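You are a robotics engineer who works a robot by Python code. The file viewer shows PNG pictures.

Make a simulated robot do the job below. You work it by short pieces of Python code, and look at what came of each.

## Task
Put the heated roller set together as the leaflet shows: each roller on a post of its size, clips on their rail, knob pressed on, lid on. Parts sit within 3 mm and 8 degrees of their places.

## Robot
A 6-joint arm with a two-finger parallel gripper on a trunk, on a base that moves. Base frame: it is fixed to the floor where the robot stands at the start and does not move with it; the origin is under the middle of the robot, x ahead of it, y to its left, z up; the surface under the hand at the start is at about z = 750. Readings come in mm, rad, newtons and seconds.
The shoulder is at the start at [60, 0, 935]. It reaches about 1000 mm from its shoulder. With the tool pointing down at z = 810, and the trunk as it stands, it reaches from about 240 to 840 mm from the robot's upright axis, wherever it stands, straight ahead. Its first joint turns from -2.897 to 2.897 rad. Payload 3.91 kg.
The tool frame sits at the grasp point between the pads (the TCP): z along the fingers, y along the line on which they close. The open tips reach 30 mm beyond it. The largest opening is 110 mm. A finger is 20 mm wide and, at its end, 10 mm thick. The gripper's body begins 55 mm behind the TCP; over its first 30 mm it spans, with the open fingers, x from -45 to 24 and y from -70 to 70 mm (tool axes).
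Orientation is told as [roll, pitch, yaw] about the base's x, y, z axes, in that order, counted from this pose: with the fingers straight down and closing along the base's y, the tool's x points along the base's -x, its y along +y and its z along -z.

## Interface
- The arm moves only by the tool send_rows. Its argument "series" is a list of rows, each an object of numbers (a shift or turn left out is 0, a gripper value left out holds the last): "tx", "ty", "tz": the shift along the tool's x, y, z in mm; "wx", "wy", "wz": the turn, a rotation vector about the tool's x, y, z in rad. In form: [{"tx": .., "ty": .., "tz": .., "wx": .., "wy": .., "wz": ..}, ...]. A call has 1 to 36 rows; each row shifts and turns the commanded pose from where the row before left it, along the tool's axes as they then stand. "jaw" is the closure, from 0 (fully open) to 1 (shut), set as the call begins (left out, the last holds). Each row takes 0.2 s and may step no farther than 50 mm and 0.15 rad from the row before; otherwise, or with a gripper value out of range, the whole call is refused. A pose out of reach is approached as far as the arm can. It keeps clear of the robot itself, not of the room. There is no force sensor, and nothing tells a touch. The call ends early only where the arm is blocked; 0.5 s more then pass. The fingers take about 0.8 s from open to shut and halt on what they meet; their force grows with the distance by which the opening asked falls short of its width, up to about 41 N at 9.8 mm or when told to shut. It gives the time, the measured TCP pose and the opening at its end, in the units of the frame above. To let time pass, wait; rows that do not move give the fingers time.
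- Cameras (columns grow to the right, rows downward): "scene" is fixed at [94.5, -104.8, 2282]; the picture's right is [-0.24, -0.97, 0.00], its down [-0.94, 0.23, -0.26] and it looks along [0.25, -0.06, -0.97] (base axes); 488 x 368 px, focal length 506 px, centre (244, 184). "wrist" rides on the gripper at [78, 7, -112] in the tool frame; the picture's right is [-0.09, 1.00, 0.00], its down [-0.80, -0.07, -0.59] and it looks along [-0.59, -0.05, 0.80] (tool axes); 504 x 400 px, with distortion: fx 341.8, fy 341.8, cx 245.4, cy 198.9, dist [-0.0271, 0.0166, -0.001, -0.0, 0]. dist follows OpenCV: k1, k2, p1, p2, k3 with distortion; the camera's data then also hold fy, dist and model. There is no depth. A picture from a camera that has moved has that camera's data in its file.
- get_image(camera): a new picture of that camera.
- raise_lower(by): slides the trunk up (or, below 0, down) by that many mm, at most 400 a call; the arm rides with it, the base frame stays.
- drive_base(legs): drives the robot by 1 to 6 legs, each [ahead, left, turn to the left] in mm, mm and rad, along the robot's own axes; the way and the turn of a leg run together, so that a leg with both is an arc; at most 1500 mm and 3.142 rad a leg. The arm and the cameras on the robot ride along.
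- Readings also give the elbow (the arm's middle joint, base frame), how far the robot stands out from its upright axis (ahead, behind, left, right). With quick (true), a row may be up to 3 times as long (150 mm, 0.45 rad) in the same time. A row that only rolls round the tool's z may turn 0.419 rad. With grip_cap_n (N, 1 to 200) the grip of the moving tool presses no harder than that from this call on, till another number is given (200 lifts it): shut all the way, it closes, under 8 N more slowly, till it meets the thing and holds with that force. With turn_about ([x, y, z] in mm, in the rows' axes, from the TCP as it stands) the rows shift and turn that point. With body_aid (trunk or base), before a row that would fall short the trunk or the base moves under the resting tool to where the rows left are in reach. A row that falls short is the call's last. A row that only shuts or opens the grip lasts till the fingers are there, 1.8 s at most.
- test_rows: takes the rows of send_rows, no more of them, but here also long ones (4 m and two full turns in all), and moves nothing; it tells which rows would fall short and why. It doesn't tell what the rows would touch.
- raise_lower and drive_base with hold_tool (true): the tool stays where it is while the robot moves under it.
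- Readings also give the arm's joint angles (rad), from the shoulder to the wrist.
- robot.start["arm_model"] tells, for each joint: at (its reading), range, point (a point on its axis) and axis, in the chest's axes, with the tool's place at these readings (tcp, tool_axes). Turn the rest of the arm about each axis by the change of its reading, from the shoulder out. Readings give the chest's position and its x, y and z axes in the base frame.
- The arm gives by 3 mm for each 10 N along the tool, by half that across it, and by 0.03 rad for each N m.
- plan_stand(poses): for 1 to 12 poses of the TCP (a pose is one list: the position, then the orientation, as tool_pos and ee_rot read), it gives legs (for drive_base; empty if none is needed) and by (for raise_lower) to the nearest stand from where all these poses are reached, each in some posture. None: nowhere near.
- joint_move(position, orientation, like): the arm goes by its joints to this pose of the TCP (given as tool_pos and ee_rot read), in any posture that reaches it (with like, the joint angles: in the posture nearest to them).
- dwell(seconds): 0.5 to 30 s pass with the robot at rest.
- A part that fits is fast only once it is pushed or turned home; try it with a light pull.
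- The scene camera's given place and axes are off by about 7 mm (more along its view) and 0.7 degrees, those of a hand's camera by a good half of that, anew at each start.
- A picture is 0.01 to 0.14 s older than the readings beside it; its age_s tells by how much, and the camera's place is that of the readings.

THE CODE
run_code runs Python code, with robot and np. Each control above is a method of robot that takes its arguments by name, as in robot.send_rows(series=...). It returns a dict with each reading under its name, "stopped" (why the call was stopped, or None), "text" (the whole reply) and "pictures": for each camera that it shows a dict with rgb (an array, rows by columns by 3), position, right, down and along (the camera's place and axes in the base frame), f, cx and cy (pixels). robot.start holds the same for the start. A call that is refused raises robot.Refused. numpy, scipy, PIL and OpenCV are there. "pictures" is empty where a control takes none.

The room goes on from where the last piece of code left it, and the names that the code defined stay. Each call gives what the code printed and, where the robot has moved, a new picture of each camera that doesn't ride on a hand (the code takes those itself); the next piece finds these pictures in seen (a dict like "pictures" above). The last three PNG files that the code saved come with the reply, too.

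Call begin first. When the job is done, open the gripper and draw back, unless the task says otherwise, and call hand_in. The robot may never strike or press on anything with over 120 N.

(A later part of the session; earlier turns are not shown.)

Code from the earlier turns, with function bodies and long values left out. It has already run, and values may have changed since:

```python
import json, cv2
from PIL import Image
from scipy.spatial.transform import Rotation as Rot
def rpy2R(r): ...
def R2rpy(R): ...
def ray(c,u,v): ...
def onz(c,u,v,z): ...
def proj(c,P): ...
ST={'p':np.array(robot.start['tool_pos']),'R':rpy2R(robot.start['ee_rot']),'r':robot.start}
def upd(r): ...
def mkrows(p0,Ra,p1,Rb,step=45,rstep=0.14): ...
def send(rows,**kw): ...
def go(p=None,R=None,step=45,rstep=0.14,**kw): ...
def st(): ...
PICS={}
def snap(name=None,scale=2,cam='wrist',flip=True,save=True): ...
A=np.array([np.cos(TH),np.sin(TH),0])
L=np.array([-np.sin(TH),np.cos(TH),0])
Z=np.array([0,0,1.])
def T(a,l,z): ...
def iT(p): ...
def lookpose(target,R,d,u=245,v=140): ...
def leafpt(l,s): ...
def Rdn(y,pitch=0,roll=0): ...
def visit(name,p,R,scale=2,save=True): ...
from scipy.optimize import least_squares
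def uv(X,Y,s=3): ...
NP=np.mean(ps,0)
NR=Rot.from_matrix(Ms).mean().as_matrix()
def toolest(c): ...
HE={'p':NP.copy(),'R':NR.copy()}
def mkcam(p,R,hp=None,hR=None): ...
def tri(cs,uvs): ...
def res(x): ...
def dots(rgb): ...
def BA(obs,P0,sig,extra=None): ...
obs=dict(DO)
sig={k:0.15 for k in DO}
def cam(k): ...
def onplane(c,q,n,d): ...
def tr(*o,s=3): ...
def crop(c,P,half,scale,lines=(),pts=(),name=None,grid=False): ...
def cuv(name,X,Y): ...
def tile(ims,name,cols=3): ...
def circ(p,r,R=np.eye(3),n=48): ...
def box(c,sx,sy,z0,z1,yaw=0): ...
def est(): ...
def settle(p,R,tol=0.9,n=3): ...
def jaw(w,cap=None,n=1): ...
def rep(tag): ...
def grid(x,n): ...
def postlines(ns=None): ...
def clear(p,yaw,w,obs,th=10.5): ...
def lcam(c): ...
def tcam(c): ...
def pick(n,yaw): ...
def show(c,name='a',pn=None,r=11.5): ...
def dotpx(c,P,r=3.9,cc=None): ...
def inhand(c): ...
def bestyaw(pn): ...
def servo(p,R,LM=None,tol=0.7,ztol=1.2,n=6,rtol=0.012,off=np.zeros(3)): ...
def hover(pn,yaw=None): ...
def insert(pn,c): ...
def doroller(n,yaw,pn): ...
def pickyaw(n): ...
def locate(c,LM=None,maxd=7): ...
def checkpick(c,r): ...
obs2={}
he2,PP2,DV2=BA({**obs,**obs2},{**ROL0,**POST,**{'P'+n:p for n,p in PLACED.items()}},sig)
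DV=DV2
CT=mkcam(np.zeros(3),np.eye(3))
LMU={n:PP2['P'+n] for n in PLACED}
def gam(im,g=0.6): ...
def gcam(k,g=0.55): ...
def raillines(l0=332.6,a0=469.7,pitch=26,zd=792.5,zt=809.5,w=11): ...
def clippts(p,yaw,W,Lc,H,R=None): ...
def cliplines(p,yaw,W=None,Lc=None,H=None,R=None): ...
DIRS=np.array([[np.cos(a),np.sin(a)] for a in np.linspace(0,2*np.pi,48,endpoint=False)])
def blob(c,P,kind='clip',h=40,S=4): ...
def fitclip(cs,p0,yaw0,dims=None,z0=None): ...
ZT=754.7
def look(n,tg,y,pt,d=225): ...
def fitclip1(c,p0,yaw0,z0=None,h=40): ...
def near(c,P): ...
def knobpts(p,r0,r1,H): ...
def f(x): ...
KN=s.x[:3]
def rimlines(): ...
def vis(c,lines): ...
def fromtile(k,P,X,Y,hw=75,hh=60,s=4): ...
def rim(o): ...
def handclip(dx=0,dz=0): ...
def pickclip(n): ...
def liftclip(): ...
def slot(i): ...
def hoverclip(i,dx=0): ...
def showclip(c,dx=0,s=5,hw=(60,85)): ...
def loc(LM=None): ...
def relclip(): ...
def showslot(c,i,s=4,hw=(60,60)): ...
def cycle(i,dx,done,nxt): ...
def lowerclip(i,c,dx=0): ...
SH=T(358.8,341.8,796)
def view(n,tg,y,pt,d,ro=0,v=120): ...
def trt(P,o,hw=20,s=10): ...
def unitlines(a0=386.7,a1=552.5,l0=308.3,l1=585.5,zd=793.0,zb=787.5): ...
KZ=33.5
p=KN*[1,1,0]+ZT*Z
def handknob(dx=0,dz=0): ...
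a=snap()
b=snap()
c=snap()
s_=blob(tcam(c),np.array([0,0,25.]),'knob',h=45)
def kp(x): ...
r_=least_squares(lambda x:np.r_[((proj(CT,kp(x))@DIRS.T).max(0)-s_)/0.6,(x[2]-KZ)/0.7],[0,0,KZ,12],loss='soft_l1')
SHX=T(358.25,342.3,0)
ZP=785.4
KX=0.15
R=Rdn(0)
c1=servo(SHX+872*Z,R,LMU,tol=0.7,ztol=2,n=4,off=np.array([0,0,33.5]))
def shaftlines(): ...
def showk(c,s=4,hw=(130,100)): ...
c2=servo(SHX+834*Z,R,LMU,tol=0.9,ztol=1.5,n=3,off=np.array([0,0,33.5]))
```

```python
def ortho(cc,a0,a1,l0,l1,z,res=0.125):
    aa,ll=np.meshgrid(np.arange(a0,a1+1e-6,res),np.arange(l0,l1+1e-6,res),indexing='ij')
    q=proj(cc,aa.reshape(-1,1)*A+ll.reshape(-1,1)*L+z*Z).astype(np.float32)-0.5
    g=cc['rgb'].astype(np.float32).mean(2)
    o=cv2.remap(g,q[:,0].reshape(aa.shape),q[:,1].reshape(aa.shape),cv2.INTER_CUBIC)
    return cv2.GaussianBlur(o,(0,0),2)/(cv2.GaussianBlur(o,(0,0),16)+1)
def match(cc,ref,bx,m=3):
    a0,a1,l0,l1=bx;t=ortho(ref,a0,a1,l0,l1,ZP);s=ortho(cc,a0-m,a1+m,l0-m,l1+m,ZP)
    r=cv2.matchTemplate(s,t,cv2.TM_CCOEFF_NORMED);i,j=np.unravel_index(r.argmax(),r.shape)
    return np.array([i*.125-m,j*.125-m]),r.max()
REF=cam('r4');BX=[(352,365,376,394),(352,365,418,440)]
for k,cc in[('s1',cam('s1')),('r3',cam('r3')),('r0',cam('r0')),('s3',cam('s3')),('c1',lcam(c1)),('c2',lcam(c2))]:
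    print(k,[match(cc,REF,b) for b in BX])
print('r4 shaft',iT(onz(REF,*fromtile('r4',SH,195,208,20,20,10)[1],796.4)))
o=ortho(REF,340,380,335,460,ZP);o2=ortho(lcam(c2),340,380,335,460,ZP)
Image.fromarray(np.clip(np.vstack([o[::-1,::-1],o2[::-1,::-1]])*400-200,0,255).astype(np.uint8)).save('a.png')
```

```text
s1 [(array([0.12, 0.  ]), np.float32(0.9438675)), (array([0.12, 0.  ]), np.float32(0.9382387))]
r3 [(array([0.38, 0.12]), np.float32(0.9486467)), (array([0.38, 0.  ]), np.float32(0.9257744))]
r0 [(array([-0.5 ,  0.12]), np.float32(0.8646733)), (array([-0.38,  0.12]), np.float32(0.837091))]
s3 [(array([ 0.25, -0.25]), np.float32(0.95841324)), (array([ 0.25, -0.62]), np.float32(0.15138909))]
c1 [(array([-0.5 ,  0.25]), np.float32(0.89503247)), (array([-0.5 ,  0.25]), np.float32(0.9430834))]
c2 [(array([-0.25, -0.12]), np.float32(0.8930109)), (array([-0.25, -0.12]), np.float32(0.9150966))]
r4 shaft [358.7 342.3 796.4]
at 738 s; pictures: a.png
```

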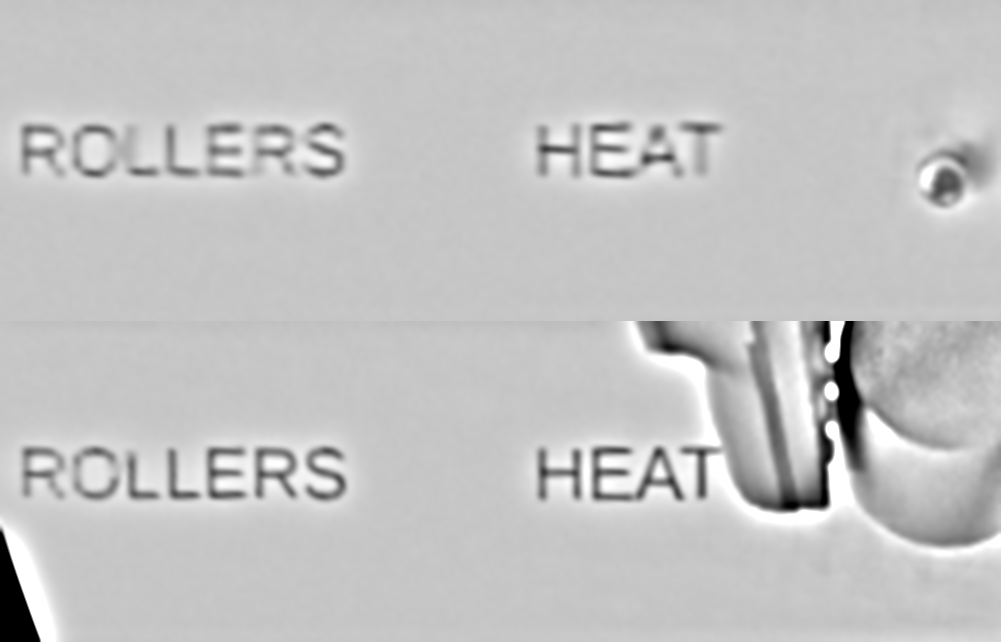

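```python
BX=[(355,367,377,394),(355,367,416,435),(355,367,435,459)]
def loctext():
    c=snap();p,R=toolest(c);cc=mkcam(p,R);cc['rgb']=c['rgb'];Ps=[];qs=[]
    for b in BX:
        d,sc=match(cc,REF,b)
        if sc>0.7:
            P=T((b[0]+b[1])/2,(b[2]+b[3])/2,ZP);Ps.append(P);qs.append(proj(cc,P+T(d[0],d[1],0))[0])
    def f(x): return np.concatenate([((proj(mkcam(p+x[:3],R@Rot.from_rotvec(x[3:]/1000).as_matrix()),np.array(Ps))-np.array(qs))/0.2).ravel(),x[:3]/0.6,x[3:]/1.5])
    x=least_squares(f,np.zeros(6)).x
    c['lp']=p+x[:3];c['lR']=R@Rot.from_rotvec(x[3:]/1000).as_matrix();c['n']=len(Ps)
    c['foot']=iT(c['lp']+c['lR']@np.array([KX,0,KZ])-T(358.55,342.35,ZP))
    print('  foot',c['foot'],c['n'],(1000*Rot.from_matrix(c['lR'].T@Rdn(0)).as_rotvec()).round(0));return c
for i in range(12):
    c=loctext();e=c['foot']
    if np.hypot(e[0],e[1])<0.35 and 11.7<e[2]<14.5: break
    send([dict(tx=0.7*e[0],ty=-0.7*e[1],tz=0.7*(e[2]-13))])
ims=[c]
for dz in(3,2,2):
    send([dict(tz=dz/2)]*2);c=loctext();ims.append(c)
tile([showk(k,3,(70,70)) for k in ims],'a',4)
```

```text
foot [-0.79 -0.41 14.17] 3 [0. 4. 1.]
  foot [-0.81 -0.09 14.01] 3 [0. 4. 3.]
  foot [-0.66  0.12 13.66] 3 [0. 3. 2.]
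  foot [-0.3  -0.1  13.51] 3 [0. 3. 2.]
  foot [ 0.42  0.26 10.96] 3 [-1.  3.  2.]
  foot [-0.47  0.09  7.78] 2 [-0.  2.  1.]
  foot [-0.21 -0.04  5.81] 2 [1. 2. 2.]
at 741 s; pictures: scene, a.png
```

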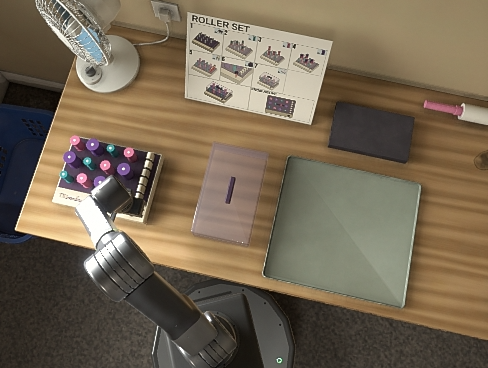

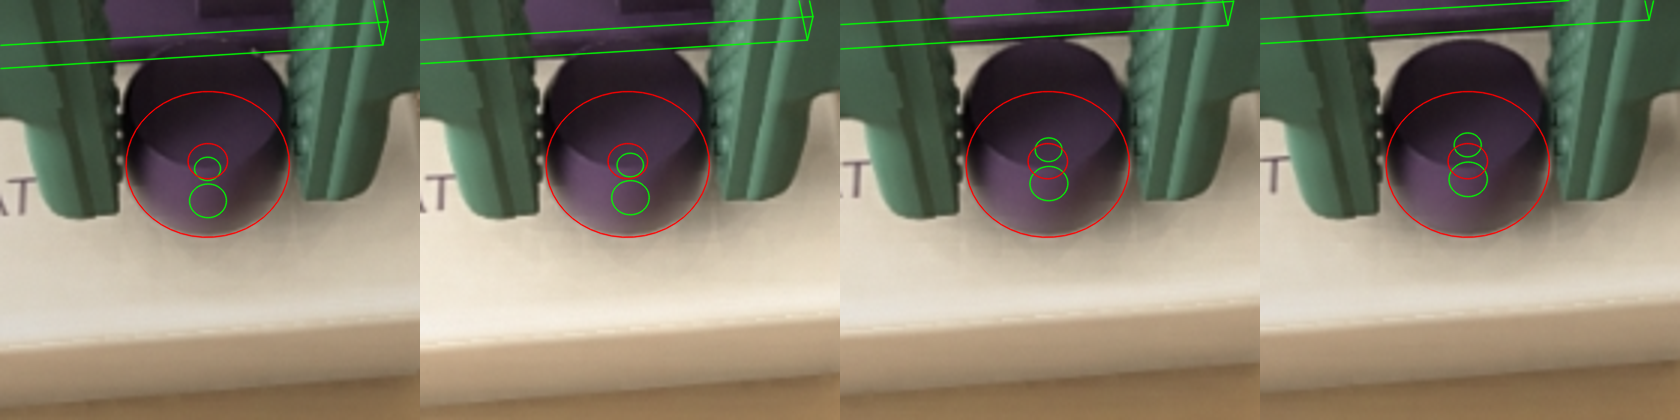

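```python
zc=c['foot'][2];ims=[];hist=[]
for i in range(8):
    send([dict(tz=1)]*2);zc-=2;c=loctext();ims.append(c);F=(c['foot'][2]-zc)/0.3;print('cmd',round(zc,1),'force~',round(F),ST['r']['opening']);hist.append(c['foot'][2])
    if F>30:break
tile([showk(k,3,(50,50)) for k in ims],'a',6)
```

```text
foot [-0.58 -0.09  4.45] 2 [-0.  2.  1.]
cmd 3.8 force~ 2 24.8
  foot [-0.54 -0.03  2.62] 2 [-1.  1.  1.]
cmd 1.8 force~ 3 24.8
  foot [-0.45 -0.19  1.07] 2 [1. 1. 1.]
cmd -0.2 force~ 4 24.8
  foot [-0.88 -0.21  0.83] 2 [2. 2. 1.]
cmd -2.2 force~ 10 24.8
  foot [-1.02 -0.25  0.9 ] 2 [3. 3. 1.]
cmd -4.2 force~ 17 24.8
  foot [-0.8  -0.11  0.58] 2 [4. 3. 1.]
cmd -6.2 force~ 23 24.9
  foot [-0.44 -0.09 -0.45] 2 [3. 5. 4.]
cmd -8.2 force~ 26 24.9
  foot [-0.2  -0.03 -2.04] 2 [3. 5. 3.]
cmd -10.2 force~ 27 24.9
at 746 s; pictures: scene, a.png
```

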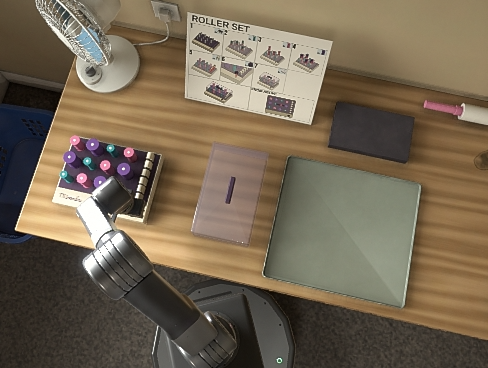

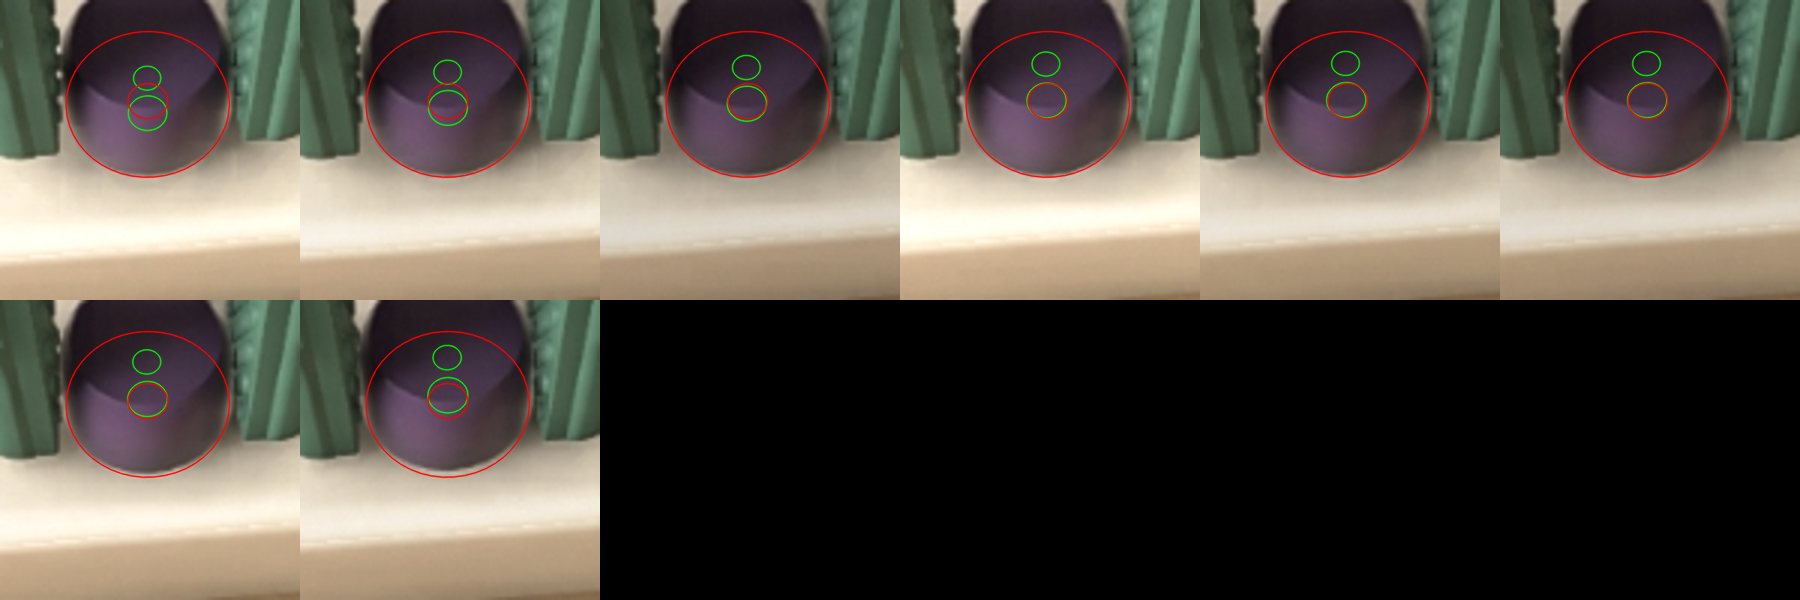

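```python
ims=[]
for dz in(-4,-4,-1.5,-1.5,-1):
    send([dict(tz=dz/2)]*2);zc-=dz;c=loctext();ims.append(c);F=(c['foot'][2]-zc)/0.3;print('cmd',round(zc,1),'force~',round(F),ST['r']['opening'])
tile([showk(k,3,(50,70)) for k in ims],'a',6)
```

```text
foot [-0.43 -0.28 -1.83] 2 [2. 6. 2.]
cmd -6.2 force~ 15 24.8
  foot [-0.39 -0.21 -1.96] 2 [1. 6. 2.]
cmd -2.2 force~ 1 24.8
  foot [-0.47 -0.17 -1.95] 2 [1. 5. 2.]
cmd -0.7 force~ -4 24.8
  foot [-0.46 -0.19 -1.92] 2 [1. 5. 2.]
cmd 0.8 force~ -9 24.8
  foot [-0.91 -0.65 -0.73] 2 [-0.  4.  2.]
cmd 1.8 force~ -8 24.8
at 750 s; pictures: scene, a.png
```

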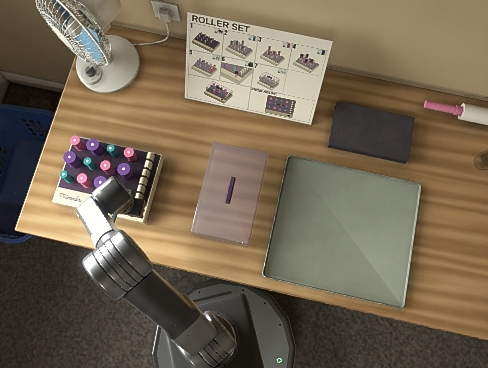

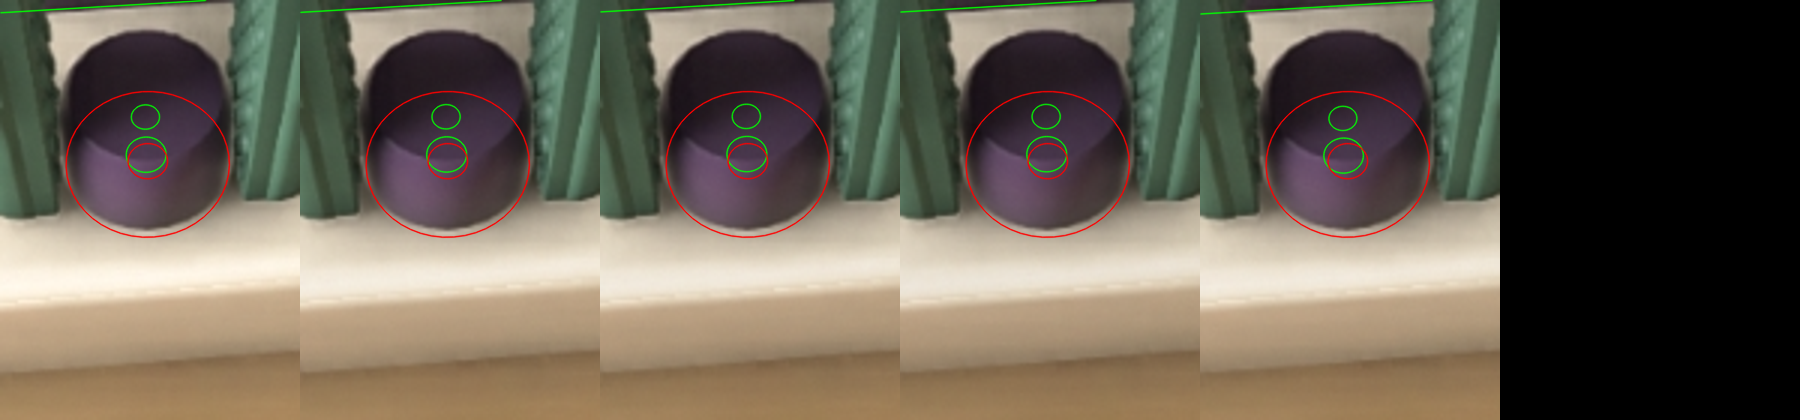

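```python
cc0=lcam(ims[1])
for k in ims:
    cc=dict(cc0);cc['rgb']=k['rgb'];print([match(cc,cc0,b)[0] for b in BX[1:]],iT(k['tp']),iT(toolest(k)[0]))
send([dict(tz=1.75)]*2);c=loctext()
jaw(36);c=loctext();send([dict(tz=-8)]*5);k=snap('a',scale=2);st()
```

```text
[array([-0.12,  0.  ]), array([0., 0.])] [358.46 342.34 817.1 ] [358.71 342.35 816.98]
[array([0., 0.]), array([0., 0.])] [358.37 342.29 817.2 ] [358.63 342.3  817.07]
[array([0., 0.]), array([0., 0.])] [358.37 342.29 817.2 ] [358.59 342.35 817.08]
[array([0., 0.]), array([0., 0.])] [358.41 341.98 817.2 ] [358.63 341.96 817.07]
[array([-0.12,  0.  ]), array([0., 0.])] [359.58 341.22 820.1 ] [359.47 341.32 820.1 ]
  foot [-0.09 -0.3  -2.26] 2 [1. 2. 2.]
  foot [ 0.33  0.05 -2.67] 2 [1. 2. 2.]
t 753.3 p [473.8, 144.4, 856.2] rot [0.002, -0.001, -0.462] open 35.7 q [-0.485, 0.555, 0.0, 1.695, -0.002, 0.89, 0.949]
at 753 s; pictures: scene, a.png
```

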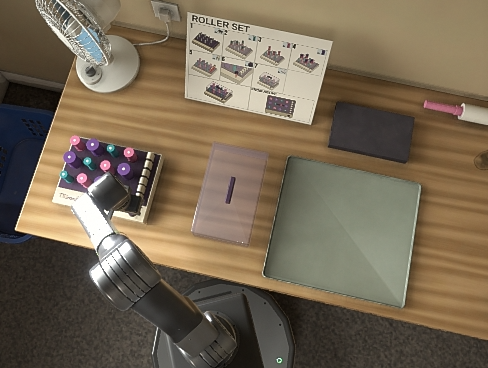

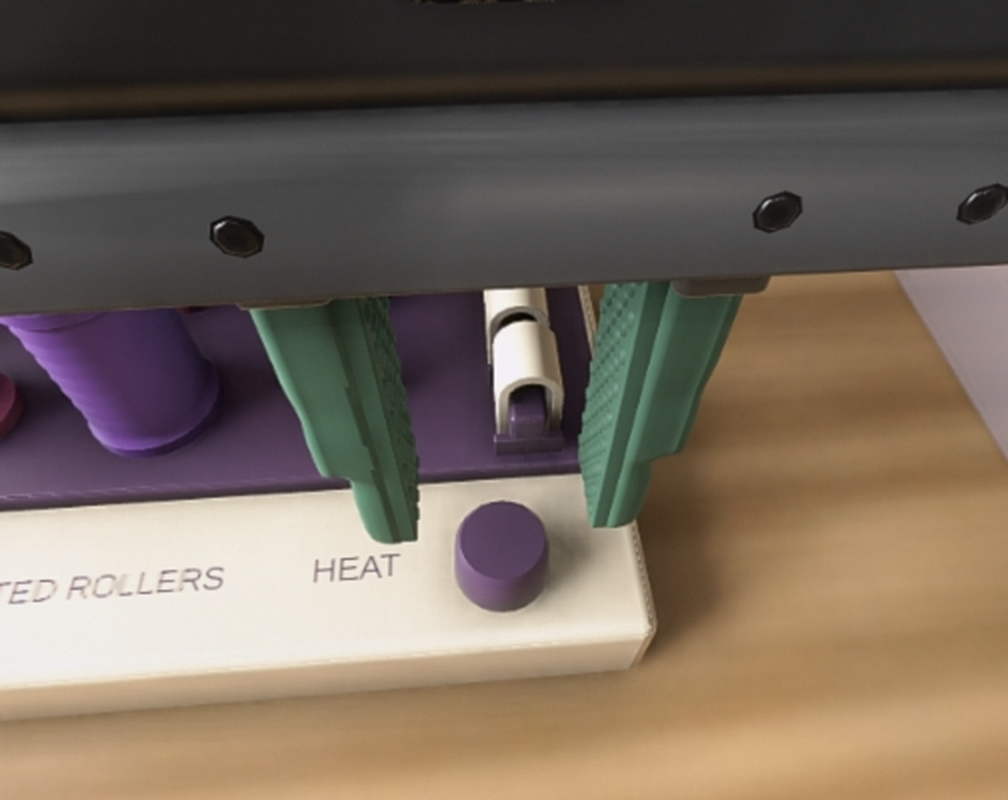

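```python
go(ST['p']*[1,1,0]+[0,0,950],jaw=0.0)
WV=[('w0',0,0.15,T(460,450,840),340),('w1',-1.4,0,T(470,450,850),310),('w2',0,0.3,T(490,500,830),300),('w3',1.57,0,T(470,430,850),310),('w4',1.57,0,T(470,500,850),300),('w5',2.9,0,T(460,450,850),310),('w6',1.57,-0.3,T(385,350,810),265),('w7',0,-0.35,T(385,355,810),255),('w8',0,-0.2,T(400,530,820),285)]
for n,y,pt,tg,d in WV:
    R=Rdn(y,pt);p=lookpose(tg,R,d,v=120);print(n,iT(p))
    if p[2]<960:
        if ST['p'][2]<950: go(ST['p']+40*Z)
        go(p+40*Z,R)
    visit(n,p,R,save=False)
go(ST['p']+50*Z)
obs3={}
for k in [v[0] for v in WV]:
    if k not in PICS: continue
    c=cam(k);ds=dots(c['rgb']);obs3[k]={}
    for n,p in LMU.items():
        q=proj(c,p)[0];ar=cv2.contourArea(proj(c,circ(p,3.9)).astype(np.float32))
        for d in ds:
            if np.linalg.norm(d[0]-q)<7 and 0.9<d[1]/ar<1.3: obs3[k]['Q'+n]=d[0]
    print(k,len(obs3[k]));sig[k]=0.15
he3,PP3,DV3=BA({**obs,**obs2,**obs3},{**PP2,**{'Q'+n:p for n,p in LMU.items()}},sig)
for n in LMU:print(n,iT(PP3['Q'+n]),iT(PP3['Q'+n]-PP3['P'+n]))
tile([crop(gcam(k,0.8),SHX+793*Z,(45,35),9,lines=[circ(SHX+ZP*Z,12.4)]) for k in['w6','w7']],'a',2)
```

```text
w0 [ 433.68  456.64 1047.4 ]
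t 756.2 p [594.3, 214.2, 1048.4] rot [-0.008, 0.152, -0.464] open 110.2 q [-0.452, 0.677, 0.0, 0.871, 0.117, 1.689, 0.922]
w1 [ 467.68  495.38 1023.63]
t 759.3 p [639.5, 233.0, 1023.9] rot [0.004, 0.002, -1.861] open 110.2 q [-0.487, 0.756, 0.0, 0.82, 0.0, 1.56, 2.347]
w2 [499.29 505.02 999.27]
t 762.6 p [671.5, 228.3, 999.8] rot [-0.001, 0.3, -0.468] open 110.2 q [-0.384, 0.967, 0.0, 0.49, 0.236, 1.878, 0.901]
w3 [ 464.54  384.89 1023.63]
t 766.1 p [588.2, 136.5, 1022.0] rot [0.001, -0.004, 1.103] open 110.2 q [-0.37, 0.565, 0.0, 1.134, 0.003, 1.438, -0.733]
w4 [ 464.94  458.85 1014.45]
t 767.5 p [620.6, 202.4, 1015.7] rot [0.001, 0.0, 1.104] open 110.2 q [-0.456, 0.689, 0.0, 0.956, 0.002, 1.496, -0.648]
w5 [ 502.51  433.94 1023.63]
t 770.4 p [644.2, 162.8, 1023.4] rot [0.007, 0.001, 2.435] open 110.2 q [-0.379, 0.716, 0.0, 0.888, -0.002, 1.539, -2.056]
w6 [381.34 284.84 928.38]
t 774.1 p [466.8, 84.3, 928.0] rot [0.0, -0.296, 1.099] open 110.2 q [-0.246, 0.332, 0.0, 1.742, 0.288, 0.89, -1.019]
w7 [320.87 358.21 917.72]
t 778.9 p [447.0, 175.9, 919.4] rot [0.002, -0.346, -0.467] open 110.2 q [-0.723, 0.375, 0.0, 1.868, -0.445, 0.815, 1.48]
w8 [335.56 534.42 960.7 ]
t 780.9 p [541.2, 328.7, 959.6] rot [-0.007, -0.199, -0.456] open 110.2 q [-0.777, 0.665, 0.0, 1.211, -0.204, 1.21, 1.3]
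w0 12
w1 9
w2 11
w3 12
w4 9
w5 12
w6 2
w7 3
w8 9
cost 84.52317531668159 842 he [-4.04 -2.74  5.45  0.03 -7.74 -9.71] [0.26 0.24 0.71 0.63 0.95 1.12]
b2 [523.77 443.96 852.59] [ 0.14 -0.12  0.42]
m1 [469.66 499.45 852.6 ] [ 0.15 -0.2   0.31]
f0 [415.36 555.62 852.78] [ 0.2  -0.27  0.45]
f3 [415.43 388.12 852.48] [ 0.24 -0.18  0.24]
b0 [523.75 555.83 852.77] [ 0.03 -0.19  0.59]
b3 [523.35 387.44 852.54] [ 0.15 -0.06  0.39]
m2 [469.1  443.95 852.71] [ 0.18 -0.21  0.48]
f1 [415.65 499.53 852.75] [ 0.18 -0.14  0.34]
b1 [522.91 499.67 852.59] [ 0.11 -0.15  0.34]
m0 [469.81 555.31 852.73] [ 0.08 -0.19  0.42]
m3 [470.21 387.58 852.48] [ 0.22 -0.11  0.27]
f2 [415.9  443.15 852.5 ] [ 0.21 -0.19  0.25]
at 782 s; pictures: scene, a.png
```

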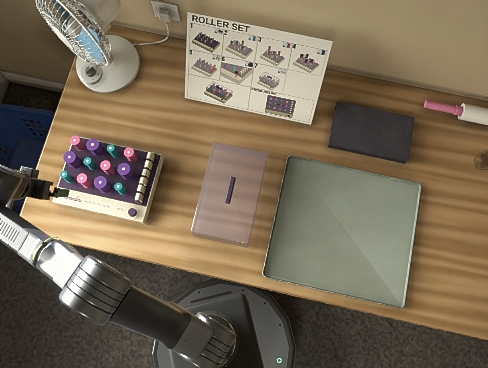

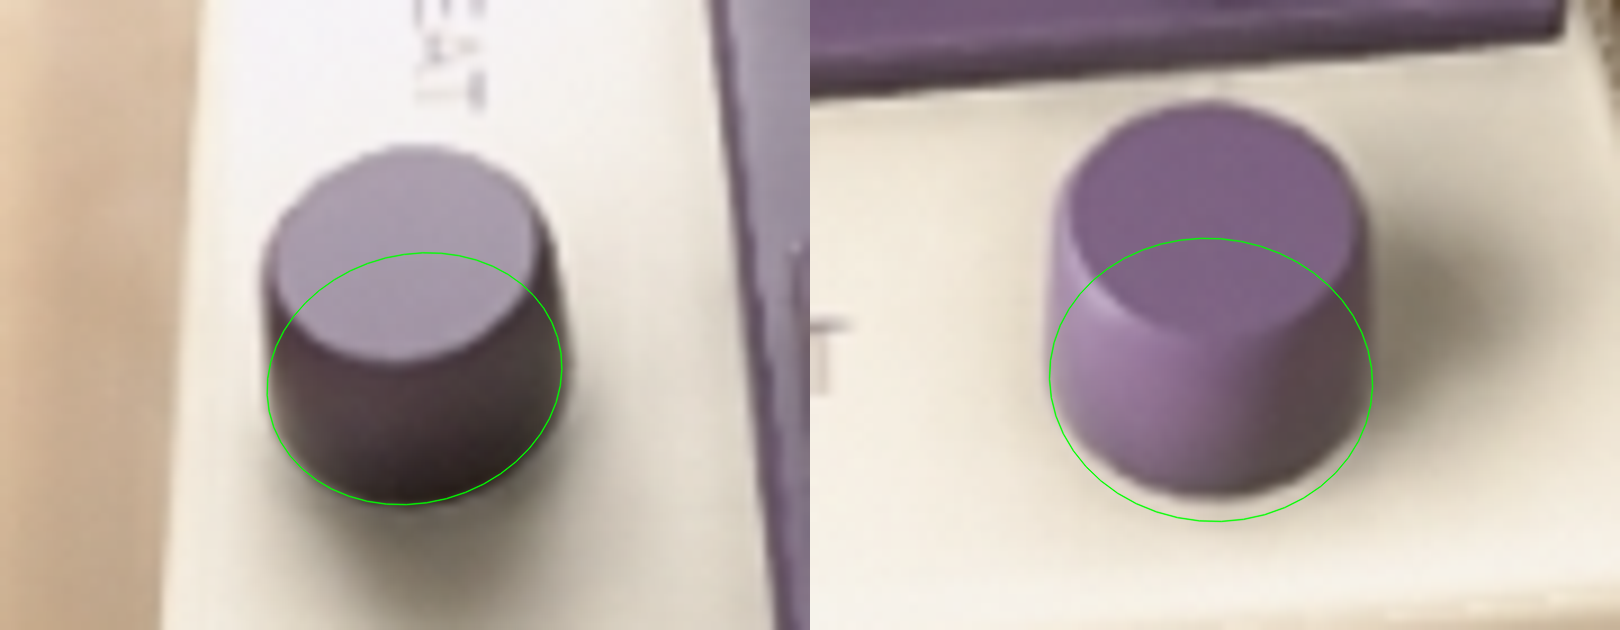

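```python
HE['p']=NP+he3[:3];HE['R']=NR@Rot.from_rotvec(he3[3:6]/1000).as_matrix();DV.update(DV3);CT=mkcam(np.zeros(3),np.eye(3))
LMU={n:PP3['Q'+n] for n in LMU};REF=cam('r4')
for k in['w0','w3','w5','w6','w7']:
    print(k,[match(cam(k),REF,b) for b in [(355,367,370,394)]])
def knobfit(ks,P,zfoot,fix=None):
    cs=[cam(k) for k in ks];sup=[blob(c,P+8*Z,'knob',h=26) for c in cs]
    def pts(p,d): return np.concatenate([circ(p,d[0]),circ(p+d[3]*0.45*Z,d[1]),circ(p+d[3]*Z,d[2])])
    def f(x):
        dv=x[7:].reshape(-1,3);o=[];d=x[3:7] if fix is None else fix
        for c,s,e in zip(cs,sup,dv): o+=[((proj(c,pts(x[:3]+e,d))@DIRS.T).max(0)-s)/1.0,e/0.4]
        return np.concatenate(o+[(x[3:7]-[12,12.4,11,16])/1])
    s=least_squares(f,np.r_[P,12,12.4,11,16,np.zeros(3*len(cs))]);print(iT(s.x[:3]),s.x[3:7],s.x[7:],np.sqrt(np.mean(s.fun**2)));return s.x
xk=knobfit(['c3a','c3b','c3c','l0'],KN,ZT)
Pk=SHX+ZP*Z
tile([crop(gcam(k,0.8),Pk+8*Z,(30,30),7,lines=[circ(Pk,11.8),circ(Pk+16.3*Z,10.6)]) for k in['w0','w5','w6','w7']]+[crop(gcam(k,0.8),KN+8*Z,(30,30),7,lines=[circ(xk[:3]*[1,1,0]+ZT*Z,11.8),circ(xk[:3]*[1,1,0]+(ZT+16.3)*Z,10.6)]) for k in['c3a','c3b','c3c','l0']],'a',4)
```

```text
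w0 [(array([ 0.38, -0.38]), np.float32(0.49097112))]
w3 [(array([0., 0.]), np.float32(0.87126184))]
w5 [(array([-0.25, -0.25]), np.float32(0.39900848))]
w6 [(array([0.12, 0.25]), np.float32(0.8576301))]
w7 [(array([ 1.  , -0.12]), np.float32(0.9266243))]
[ 504.61 -472.64  754.2 ] [11.75 12.25 11.63 15.86] [ 0.27 -0.03  0.19  0.13 -0.02  0.05  0.02  0.33 -0.42 -0.42 -0.28  0.19] 0.5042046859044537
at 782 s; pictures: a.png
```

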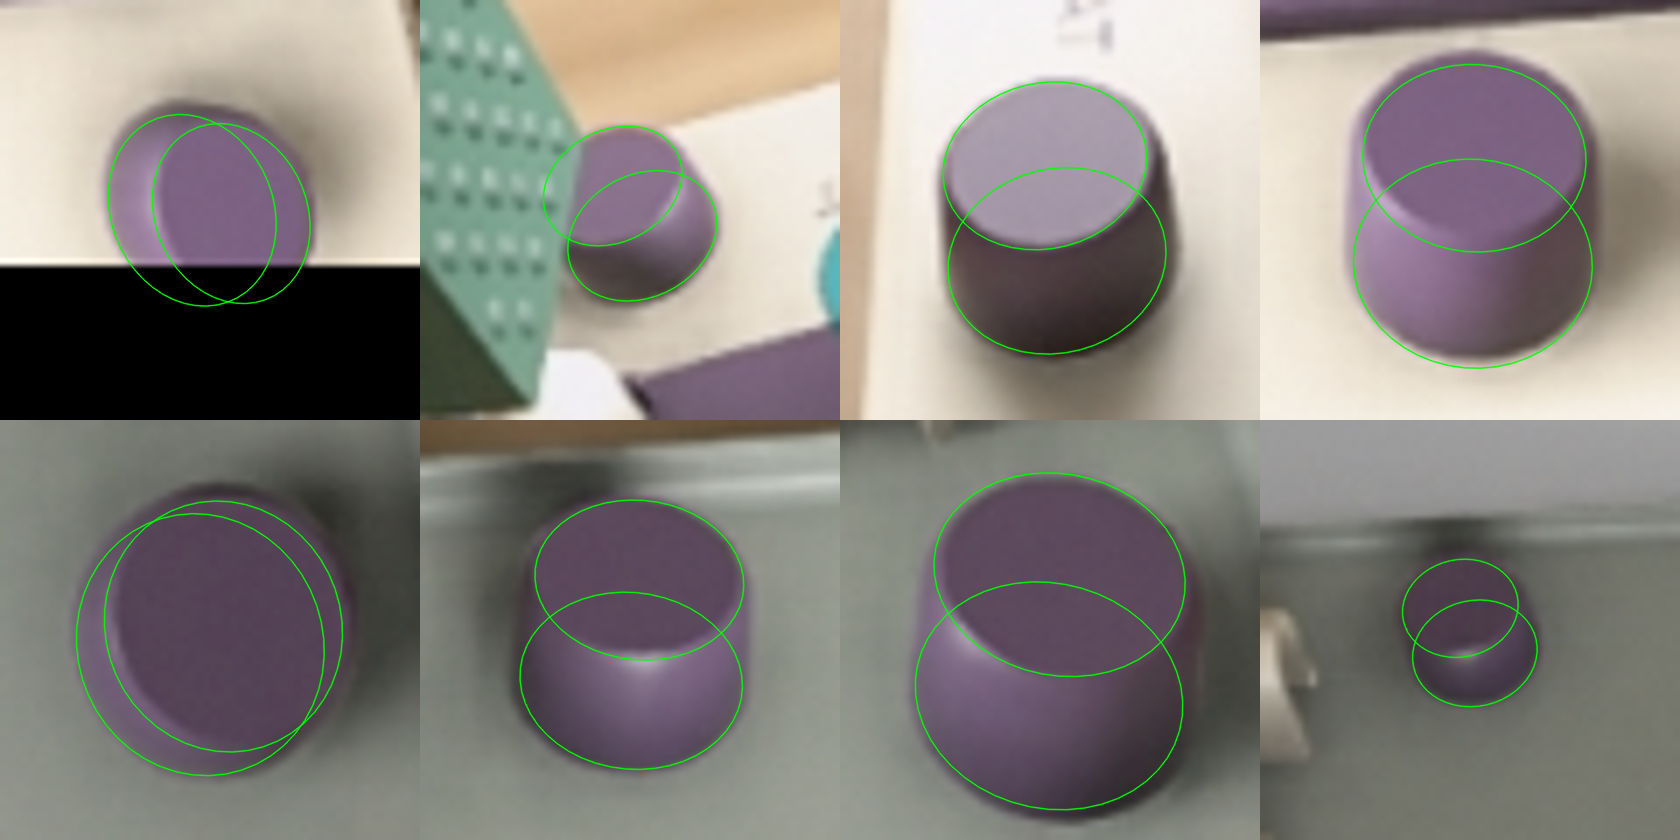

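```python
from scipy.ndimage import map_coordinates
def samp(cc,P):
    q=proj(cc,P)-0.5;return np.stack([map_coordinates(cc['rgb'][...,i].astype(float),[q[:,1],q[:,0]],order=3,mode='constant') for i in range(3)],1),q
ED={'front':(0,386.7,-1,np.arange(320,580,8.)),'back':(0,552.3,1,np.arange(320,580,8.)),'right':(1,308.6,-1,np.arange(395,548,6.)),'left':(1,585,1,np.arange(395,548,6.))}
for e,(ax,v0,sg,ts) in ED.items():
    allp=[]
    for k in ['w0','w1','w2','w3','w4','w5','w6','w7','w8','v1','v2','v3','v4','r0','r1','r2','r3','r4','r5','s0','s1']:
        cc=cam(k);cp=iT(cc['position']);facing=(cp[ax]-v0)*sg>0;z=785.6 if facing else 792.0
        vals=[]
        for t in ts:
            d=np.arange(-3,2.6,0.1);P=np.array([T(v0+sg*x,t,z) if ax==0 else T(t,v0+sg*x,z) for x in d])
            if ((P[0]-cc['position'])@cc['along'])<50: continue
            col,q=samp(cc,P)
            if q[:,0].min()<3 or q[:,0].max()>500 or q[:,1].min()<3 or q[:,1].max()>245: continue
            i0,i1=col[:8].mean(0),col[-6:].mean(0)
            if not(i0[2]>i0[1]+3 and i0[0]>i0[1] and i0.mean()<125 and i1[0]>i1[1]>i1[2] and i1[2]>0.7*i1[0] and i1.mean()>i0.mean()+40):continue
            g=col.mean(1)**2.2;th=(g[:30].min()+g[-6:].mean())/2;j=np.nonzero(g<th)[0].max()
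            vals.append((t,v0+sg*d[j]))
        if len(vals)>3:
            vals=np.array(vals);m=np.polyfit(vals[:,0]-ts.mean(),vals[:,1],1)
            print(e,k,'F' if facing else '-',len(vals),np.median(vals[:,1]).round(2),'slope mrad',(m[0]*1000).round(1) if np.ptp(vals[:,0])>100 else '')
```

```text
front w0 F 33 386.2 slope mrad -0.6
front w1 - 19 386.6 slope mrad -1.0
front w2 - 5 386.7 slope mrad 
front w3 - 19 386.5 slope mrad -2.1
front w4 - 14 386.4 slope mrad -0.9
front w5 - 13 386.9 slope mrad -1.5
front w6 F 4 386.1 slope mrad 
front w7 F 28 386.6 slope mrad -0.3
front w8 F 33 386.4 slope mrad -0.6
front v1 F 12 385.95 slope mrad 
front v2 - 19 386.3 slope mrad -1.0
front v3 - 15 386.4 slope mrad -0.3
front v4 - 14 386.7 slope mrad 0.1
front r0 - 12 386.65 slope mrad -0.8
front r3 F 23 385.9 slope mrad -0.1
front r4 - 21 385.9 slope mrad -0.2
front s0 - 12 386.5 slope mrad 0.7
front s1 F 26 385.8 slope mrad -0.9
back w0 - 11 552.2 slope mrad -1.9
back w1 - 15 552.6 slope mrad -1.6
back w2 - 14 552.65 slope mrad -1.5
back w3 - 15 552.5 slope mrad -2.0
back w4 - 13 552.4 slope mrad -1.8
back w5 F 13 553.0 slope mrad 
back v2 - 13 552.2 slope mrad -1.4
back v3 - 19 552.4 slope mrad -0.8
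back r2 - 5 552.9 slope mrad 0.9
back r5 - 13 552.5 slope mrad 0.1
back s0 - 7 552.1 slope mrad 1.0
right w5 - 10 308.75 slope mrad 
right w6 F 20 307.6 slope mrad 1.1
right w7 - 11 308.8 slope mrad 
right v4 - 7 308.8 slope mrad -1.8
right r1 F 19 308.3 slope mrad -0.3
right r2 F 14 308.95 slope mrad -2.6
right r3 - 6 308.7 slope mrad 
right r4 - 6 308.4 slope mrad 
right r5 - 10 308.4 slope mrad 0.2
right s0 F 23 308.2 slope mrad -0.5
right s1 - 8 308.6 slope mrad 1.0
left w4 - 8 585.15 slope mrad 
left w5 - 10 585.55 slope mrad 1.0
left w8 - 12 586.5 slope mrad 1.3
left v4 - 6 585.45 slope mrad -1.7
at 782 s; pictures: none, as the robot has not moved
```

```python
go(T(440,250,1000),Rdn(0))
HP=T(479,68,840)
for n,y,pt,d,tg in[('h0',0,0.25,270,HP),('h1',1.57,0,260,HP),('h2',-1.57,0,260,HP),('h3',0,0.3,290,T(600,68,800)),('h4',0,0.0,300,T(350,68,790))]:
    R=Rdn(y,pt)
    if n=='h2': go(R=Rdn(0))
    p=lookpose(tg,R,d,v=120);p[2]=max(p[2],915);print(iT(p));visit(n,p,R,save=False)
cs=[cam(k) for k in['h0','h1','h2']]
def hblob(c,P,h=85,S=3):
    q=proj(c,P)[0];x0,y0=max(0,int(q[0])-h),max(0,int(q[1])-h);w=c['rgb'][y0:y0+2*h,x0:x0+2*h].astype(np.float32)
    w=cv2.resize(w,None,fx=S,fy=S,interpolation=cv2.INTER_CUBIC);wb=cv2.GaussianBlur(w,(0,0),1.5)
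    g=(wb[...,2]-wb[...,1])/(wb[...,1]+10);m=(g>0.13)&(wb[...,0]>wb[...,1])
    m=cv2.morphologyEx(m.astype(np.uint8),cv2.MORPH_CLOSE,np.ones((9,9),np.uint8))
    n,lab,stt,cen=cv2.connectedComponentsWithStats(m);i=1+np.argmax(stt[1:,4])
    ys,xs=np.nonzero(lab==i);pts=np.stack([(xs+.5)/S+x0,(ys+.5)/S+y0],1)
    return (pts@DIRS.T).max(0)+0.5/S
def hpts(p,yaw,l,w,z0,z1,r=2.5):
    return np.concatenate(box(p,l,w-r,z0,z1-r,yaw)[:2]+box(p,l-r,w,z0,z1-r,yaw)[:2]+box(p,l-2*r,w-2*r,z0,z1,yaw)[1:2])
sup=[hblob(c,HP) for c in cs]
def f(x):
    o=[]
    for c,s,e in zip(cs,sup,x[7:].reshape(-1,3)): o+=[((proj(c,hpts(x[:2],x[2],*x[3:7])+e)@DIRS.T).max(0)-s)/1.0,e/0.5]
    return np.concatenate(o)
s=least_squares(f,np.r_[HP[:2],0,80,16,825,850,np.zeros(9)]);print(iT(np.r_[s.x[:2],0]),s.x[2]*1000,s.x[3:],np.sqrt(np.mean(s.fun**2)));HX=s.x
ln=box(HX[:2],HX[3],HX[4],HX[5],HX[6],HX[2])+box(HX[:2],284,172,751,825,HX[2])
tile([crop(k,(252,125),(240,122),2,lines=vis(cam(k),ln)) for k in['h0','h1','h3','h4']],'a',2)
```

```text
[484.54  71.81 979.92]
t 786.1 p [465.3, -153.8, 980.2] rot [0.002, 0.246, -0.462] open 110.2 q [0.239, 0.471, 0.0, 1.414, 0.058, 1.496, 0.213]
[475.57  42.72 967.77]
t 789.6 p [443.3, -172.2, 967.0] rot [0.004, 0.006, 1.106] open 110.2 q [0.265, 0.353, 0.0, 1.607, -0.003, 1.187, -1.37]
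[482.39  93.29 967.77]
t 795.8 p [473.9, -132.5, 966.2] rot [-0.001, -0.006, -2.032] open 110.2 q [0.161, 0.382, 0.0, 1.573, -0.003, 1.187, 1.874]
[610.37  72.62 959.34]
t 799.7 p [579.0, -209.0, 959.4] rot [0.008, 0.293, -0.465] open 110.2 q [0.286, 0.784, 0.0, 0.969, 0.059, 1.677, 0.176]
[308.85  73.02 954.45]
t 802.5 p [307.9, -72.8, 958.4] rot [-0.005, 0.005, -0.463] open 110.2 q [0.03, 0.0, 0.0, 2.023, -0.002, 1.126, 0.433]
[479.79  70.18   0.  ] 11.258114658257691 [ 77.6   12.95 838.85 848.23  -0.34  -0.7    0.23   0.06   0.38  -1.4    0.28   0.33   1.17] 1.2140799740432913
at 803 s; pictures: scene, a.png
```

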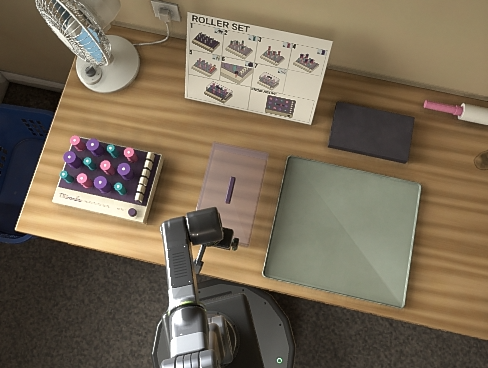

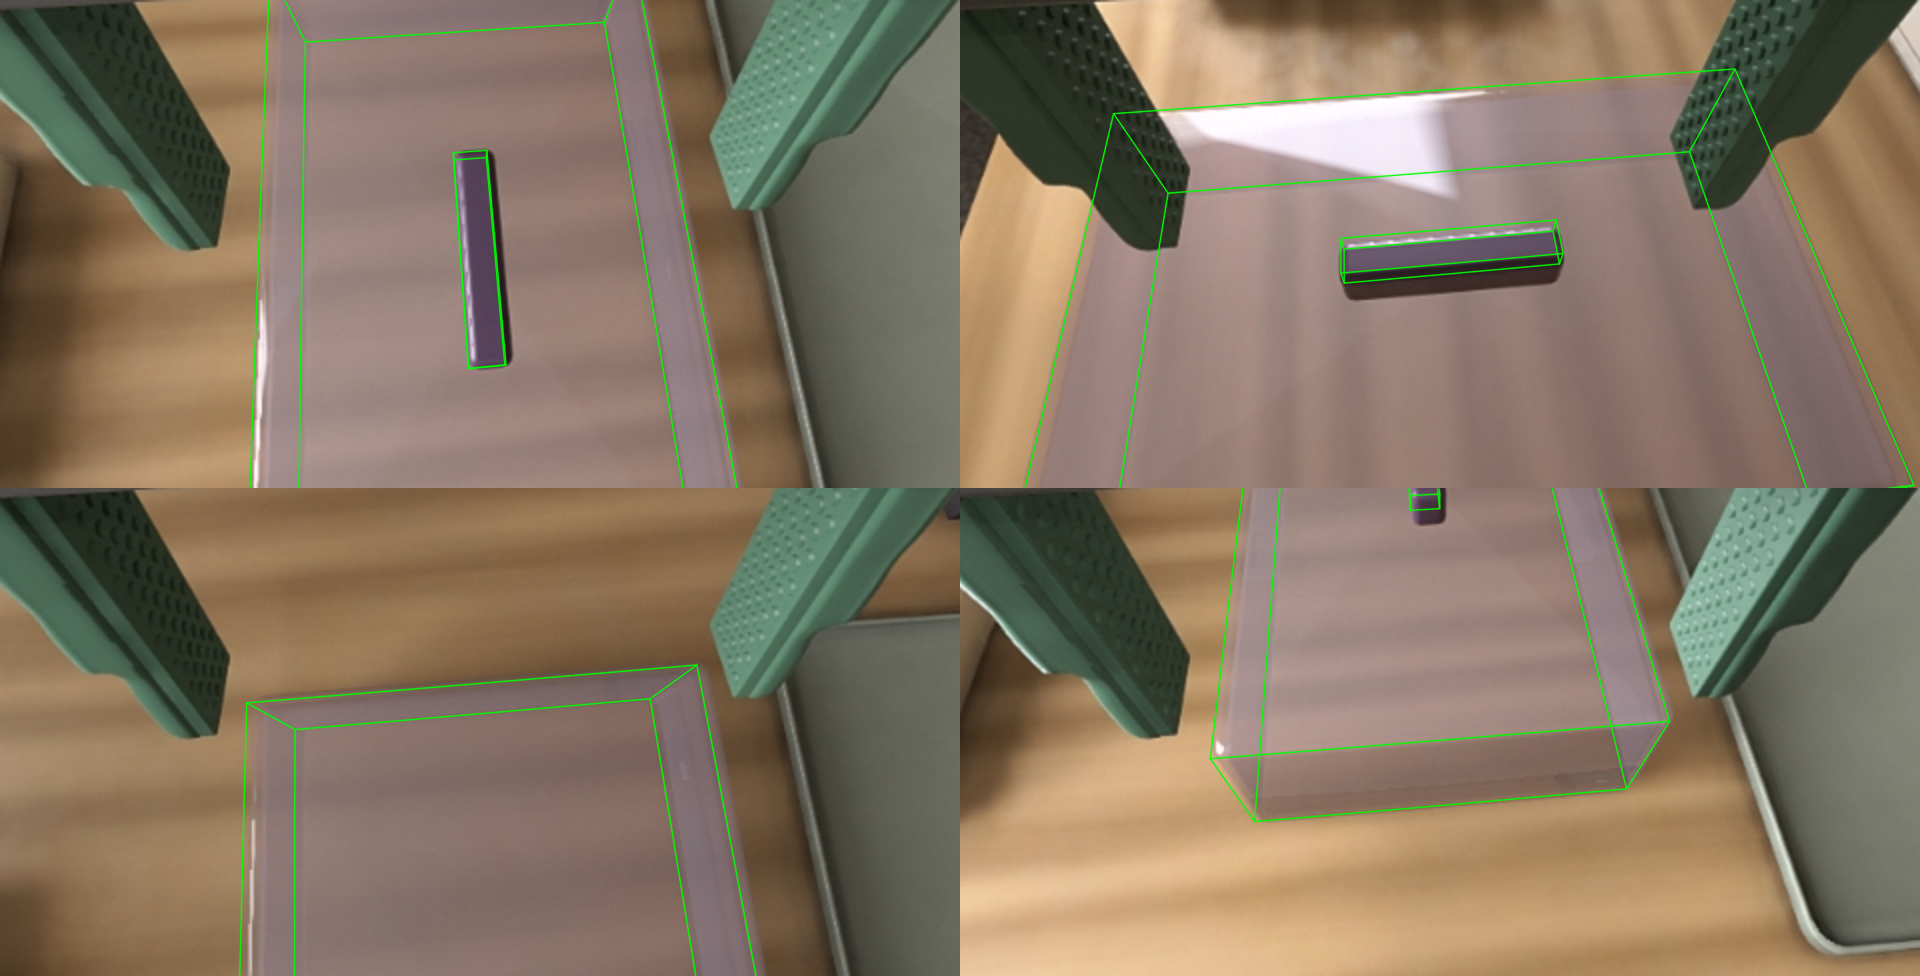

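```python
LG=T(479.7,69.2,860.5);R=Rdn(0.010)
go(LG+70*Z,R,jaw=1-36/110);go(LG+25*Z,R,step=15);servo(LG+25*Z,R,{},tol=1,ztol=2,n=3)
go(LG,R,step=8);a=servo(LG,R,{},tol=0.7,ztol=1,n=5,rtol=0.008)
jaw(0,cap=41);b=snap();st();print(iT(toolest(b)[0]))
go(ST['p']+12*Z,step=4);go(ST['p']+30*Z,step=10);upd(robot.dwell(seconds=0.5));c=snap();st()
def tbox(x0,x1,y0,y1,z):
    cs=[(x0,y0),(x1,y0),(x1,y1),(x0,y1),(x0,y0)]
    return np.concatenate([np.linspace([*p,z],[*q,z],30) for p,q in zip(cs[:-1],cs[1:])])
ln=[tbox(-39,39,-8,8,10.5),tbox(-39,39,-8,8,35.5),(tbox(-143,143,-87,87,35.5),(255,255,0)),(tbox(-140,140,-84.5,84.5,109.5),(255,0,0))]
def enh(rgb): 
    lab=cv2.cvtColor(rgb,cv2.COLOR_RGB2LAB);lab[...,0]=cv2.createCLAHE(3,(6,6)).apply(lab[...,0]);return cv2.cvtColor(lab,cv2.COLOR_LAB2RGB)
cc=tcam(c);cc['rgb']=enh(c['rgb']);crop(cc,(252,135),(250,135),4,lines=vis(CT,ln),name='a');LIDIMG=c
```

```text
servo 1 [-0.12  0.75 -0.37] [ 0.  4. -1.] 0
 servo 4 [-0.51 -0.35 -0.23] [-3.  4. -1.] 0
t 810.7 p [459.5, -153.9, 861.0] rot [-0.004, -0.003, -0.456] open 15.4 q [0.211, 0.529, 0.0, 1.723, -0.005, 0.888, 0.246]
[480.03  68.28 861.1 ]
t 813.1 p [460.1, -152.8, 902.6] rot [-0.004, -0.002, -0.455] open 15.3 q [0.211, 0.457, 0.0, 1.679, -0.003, 1.002, 0.246]
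at 813 s; pictures: scene, a.png
```

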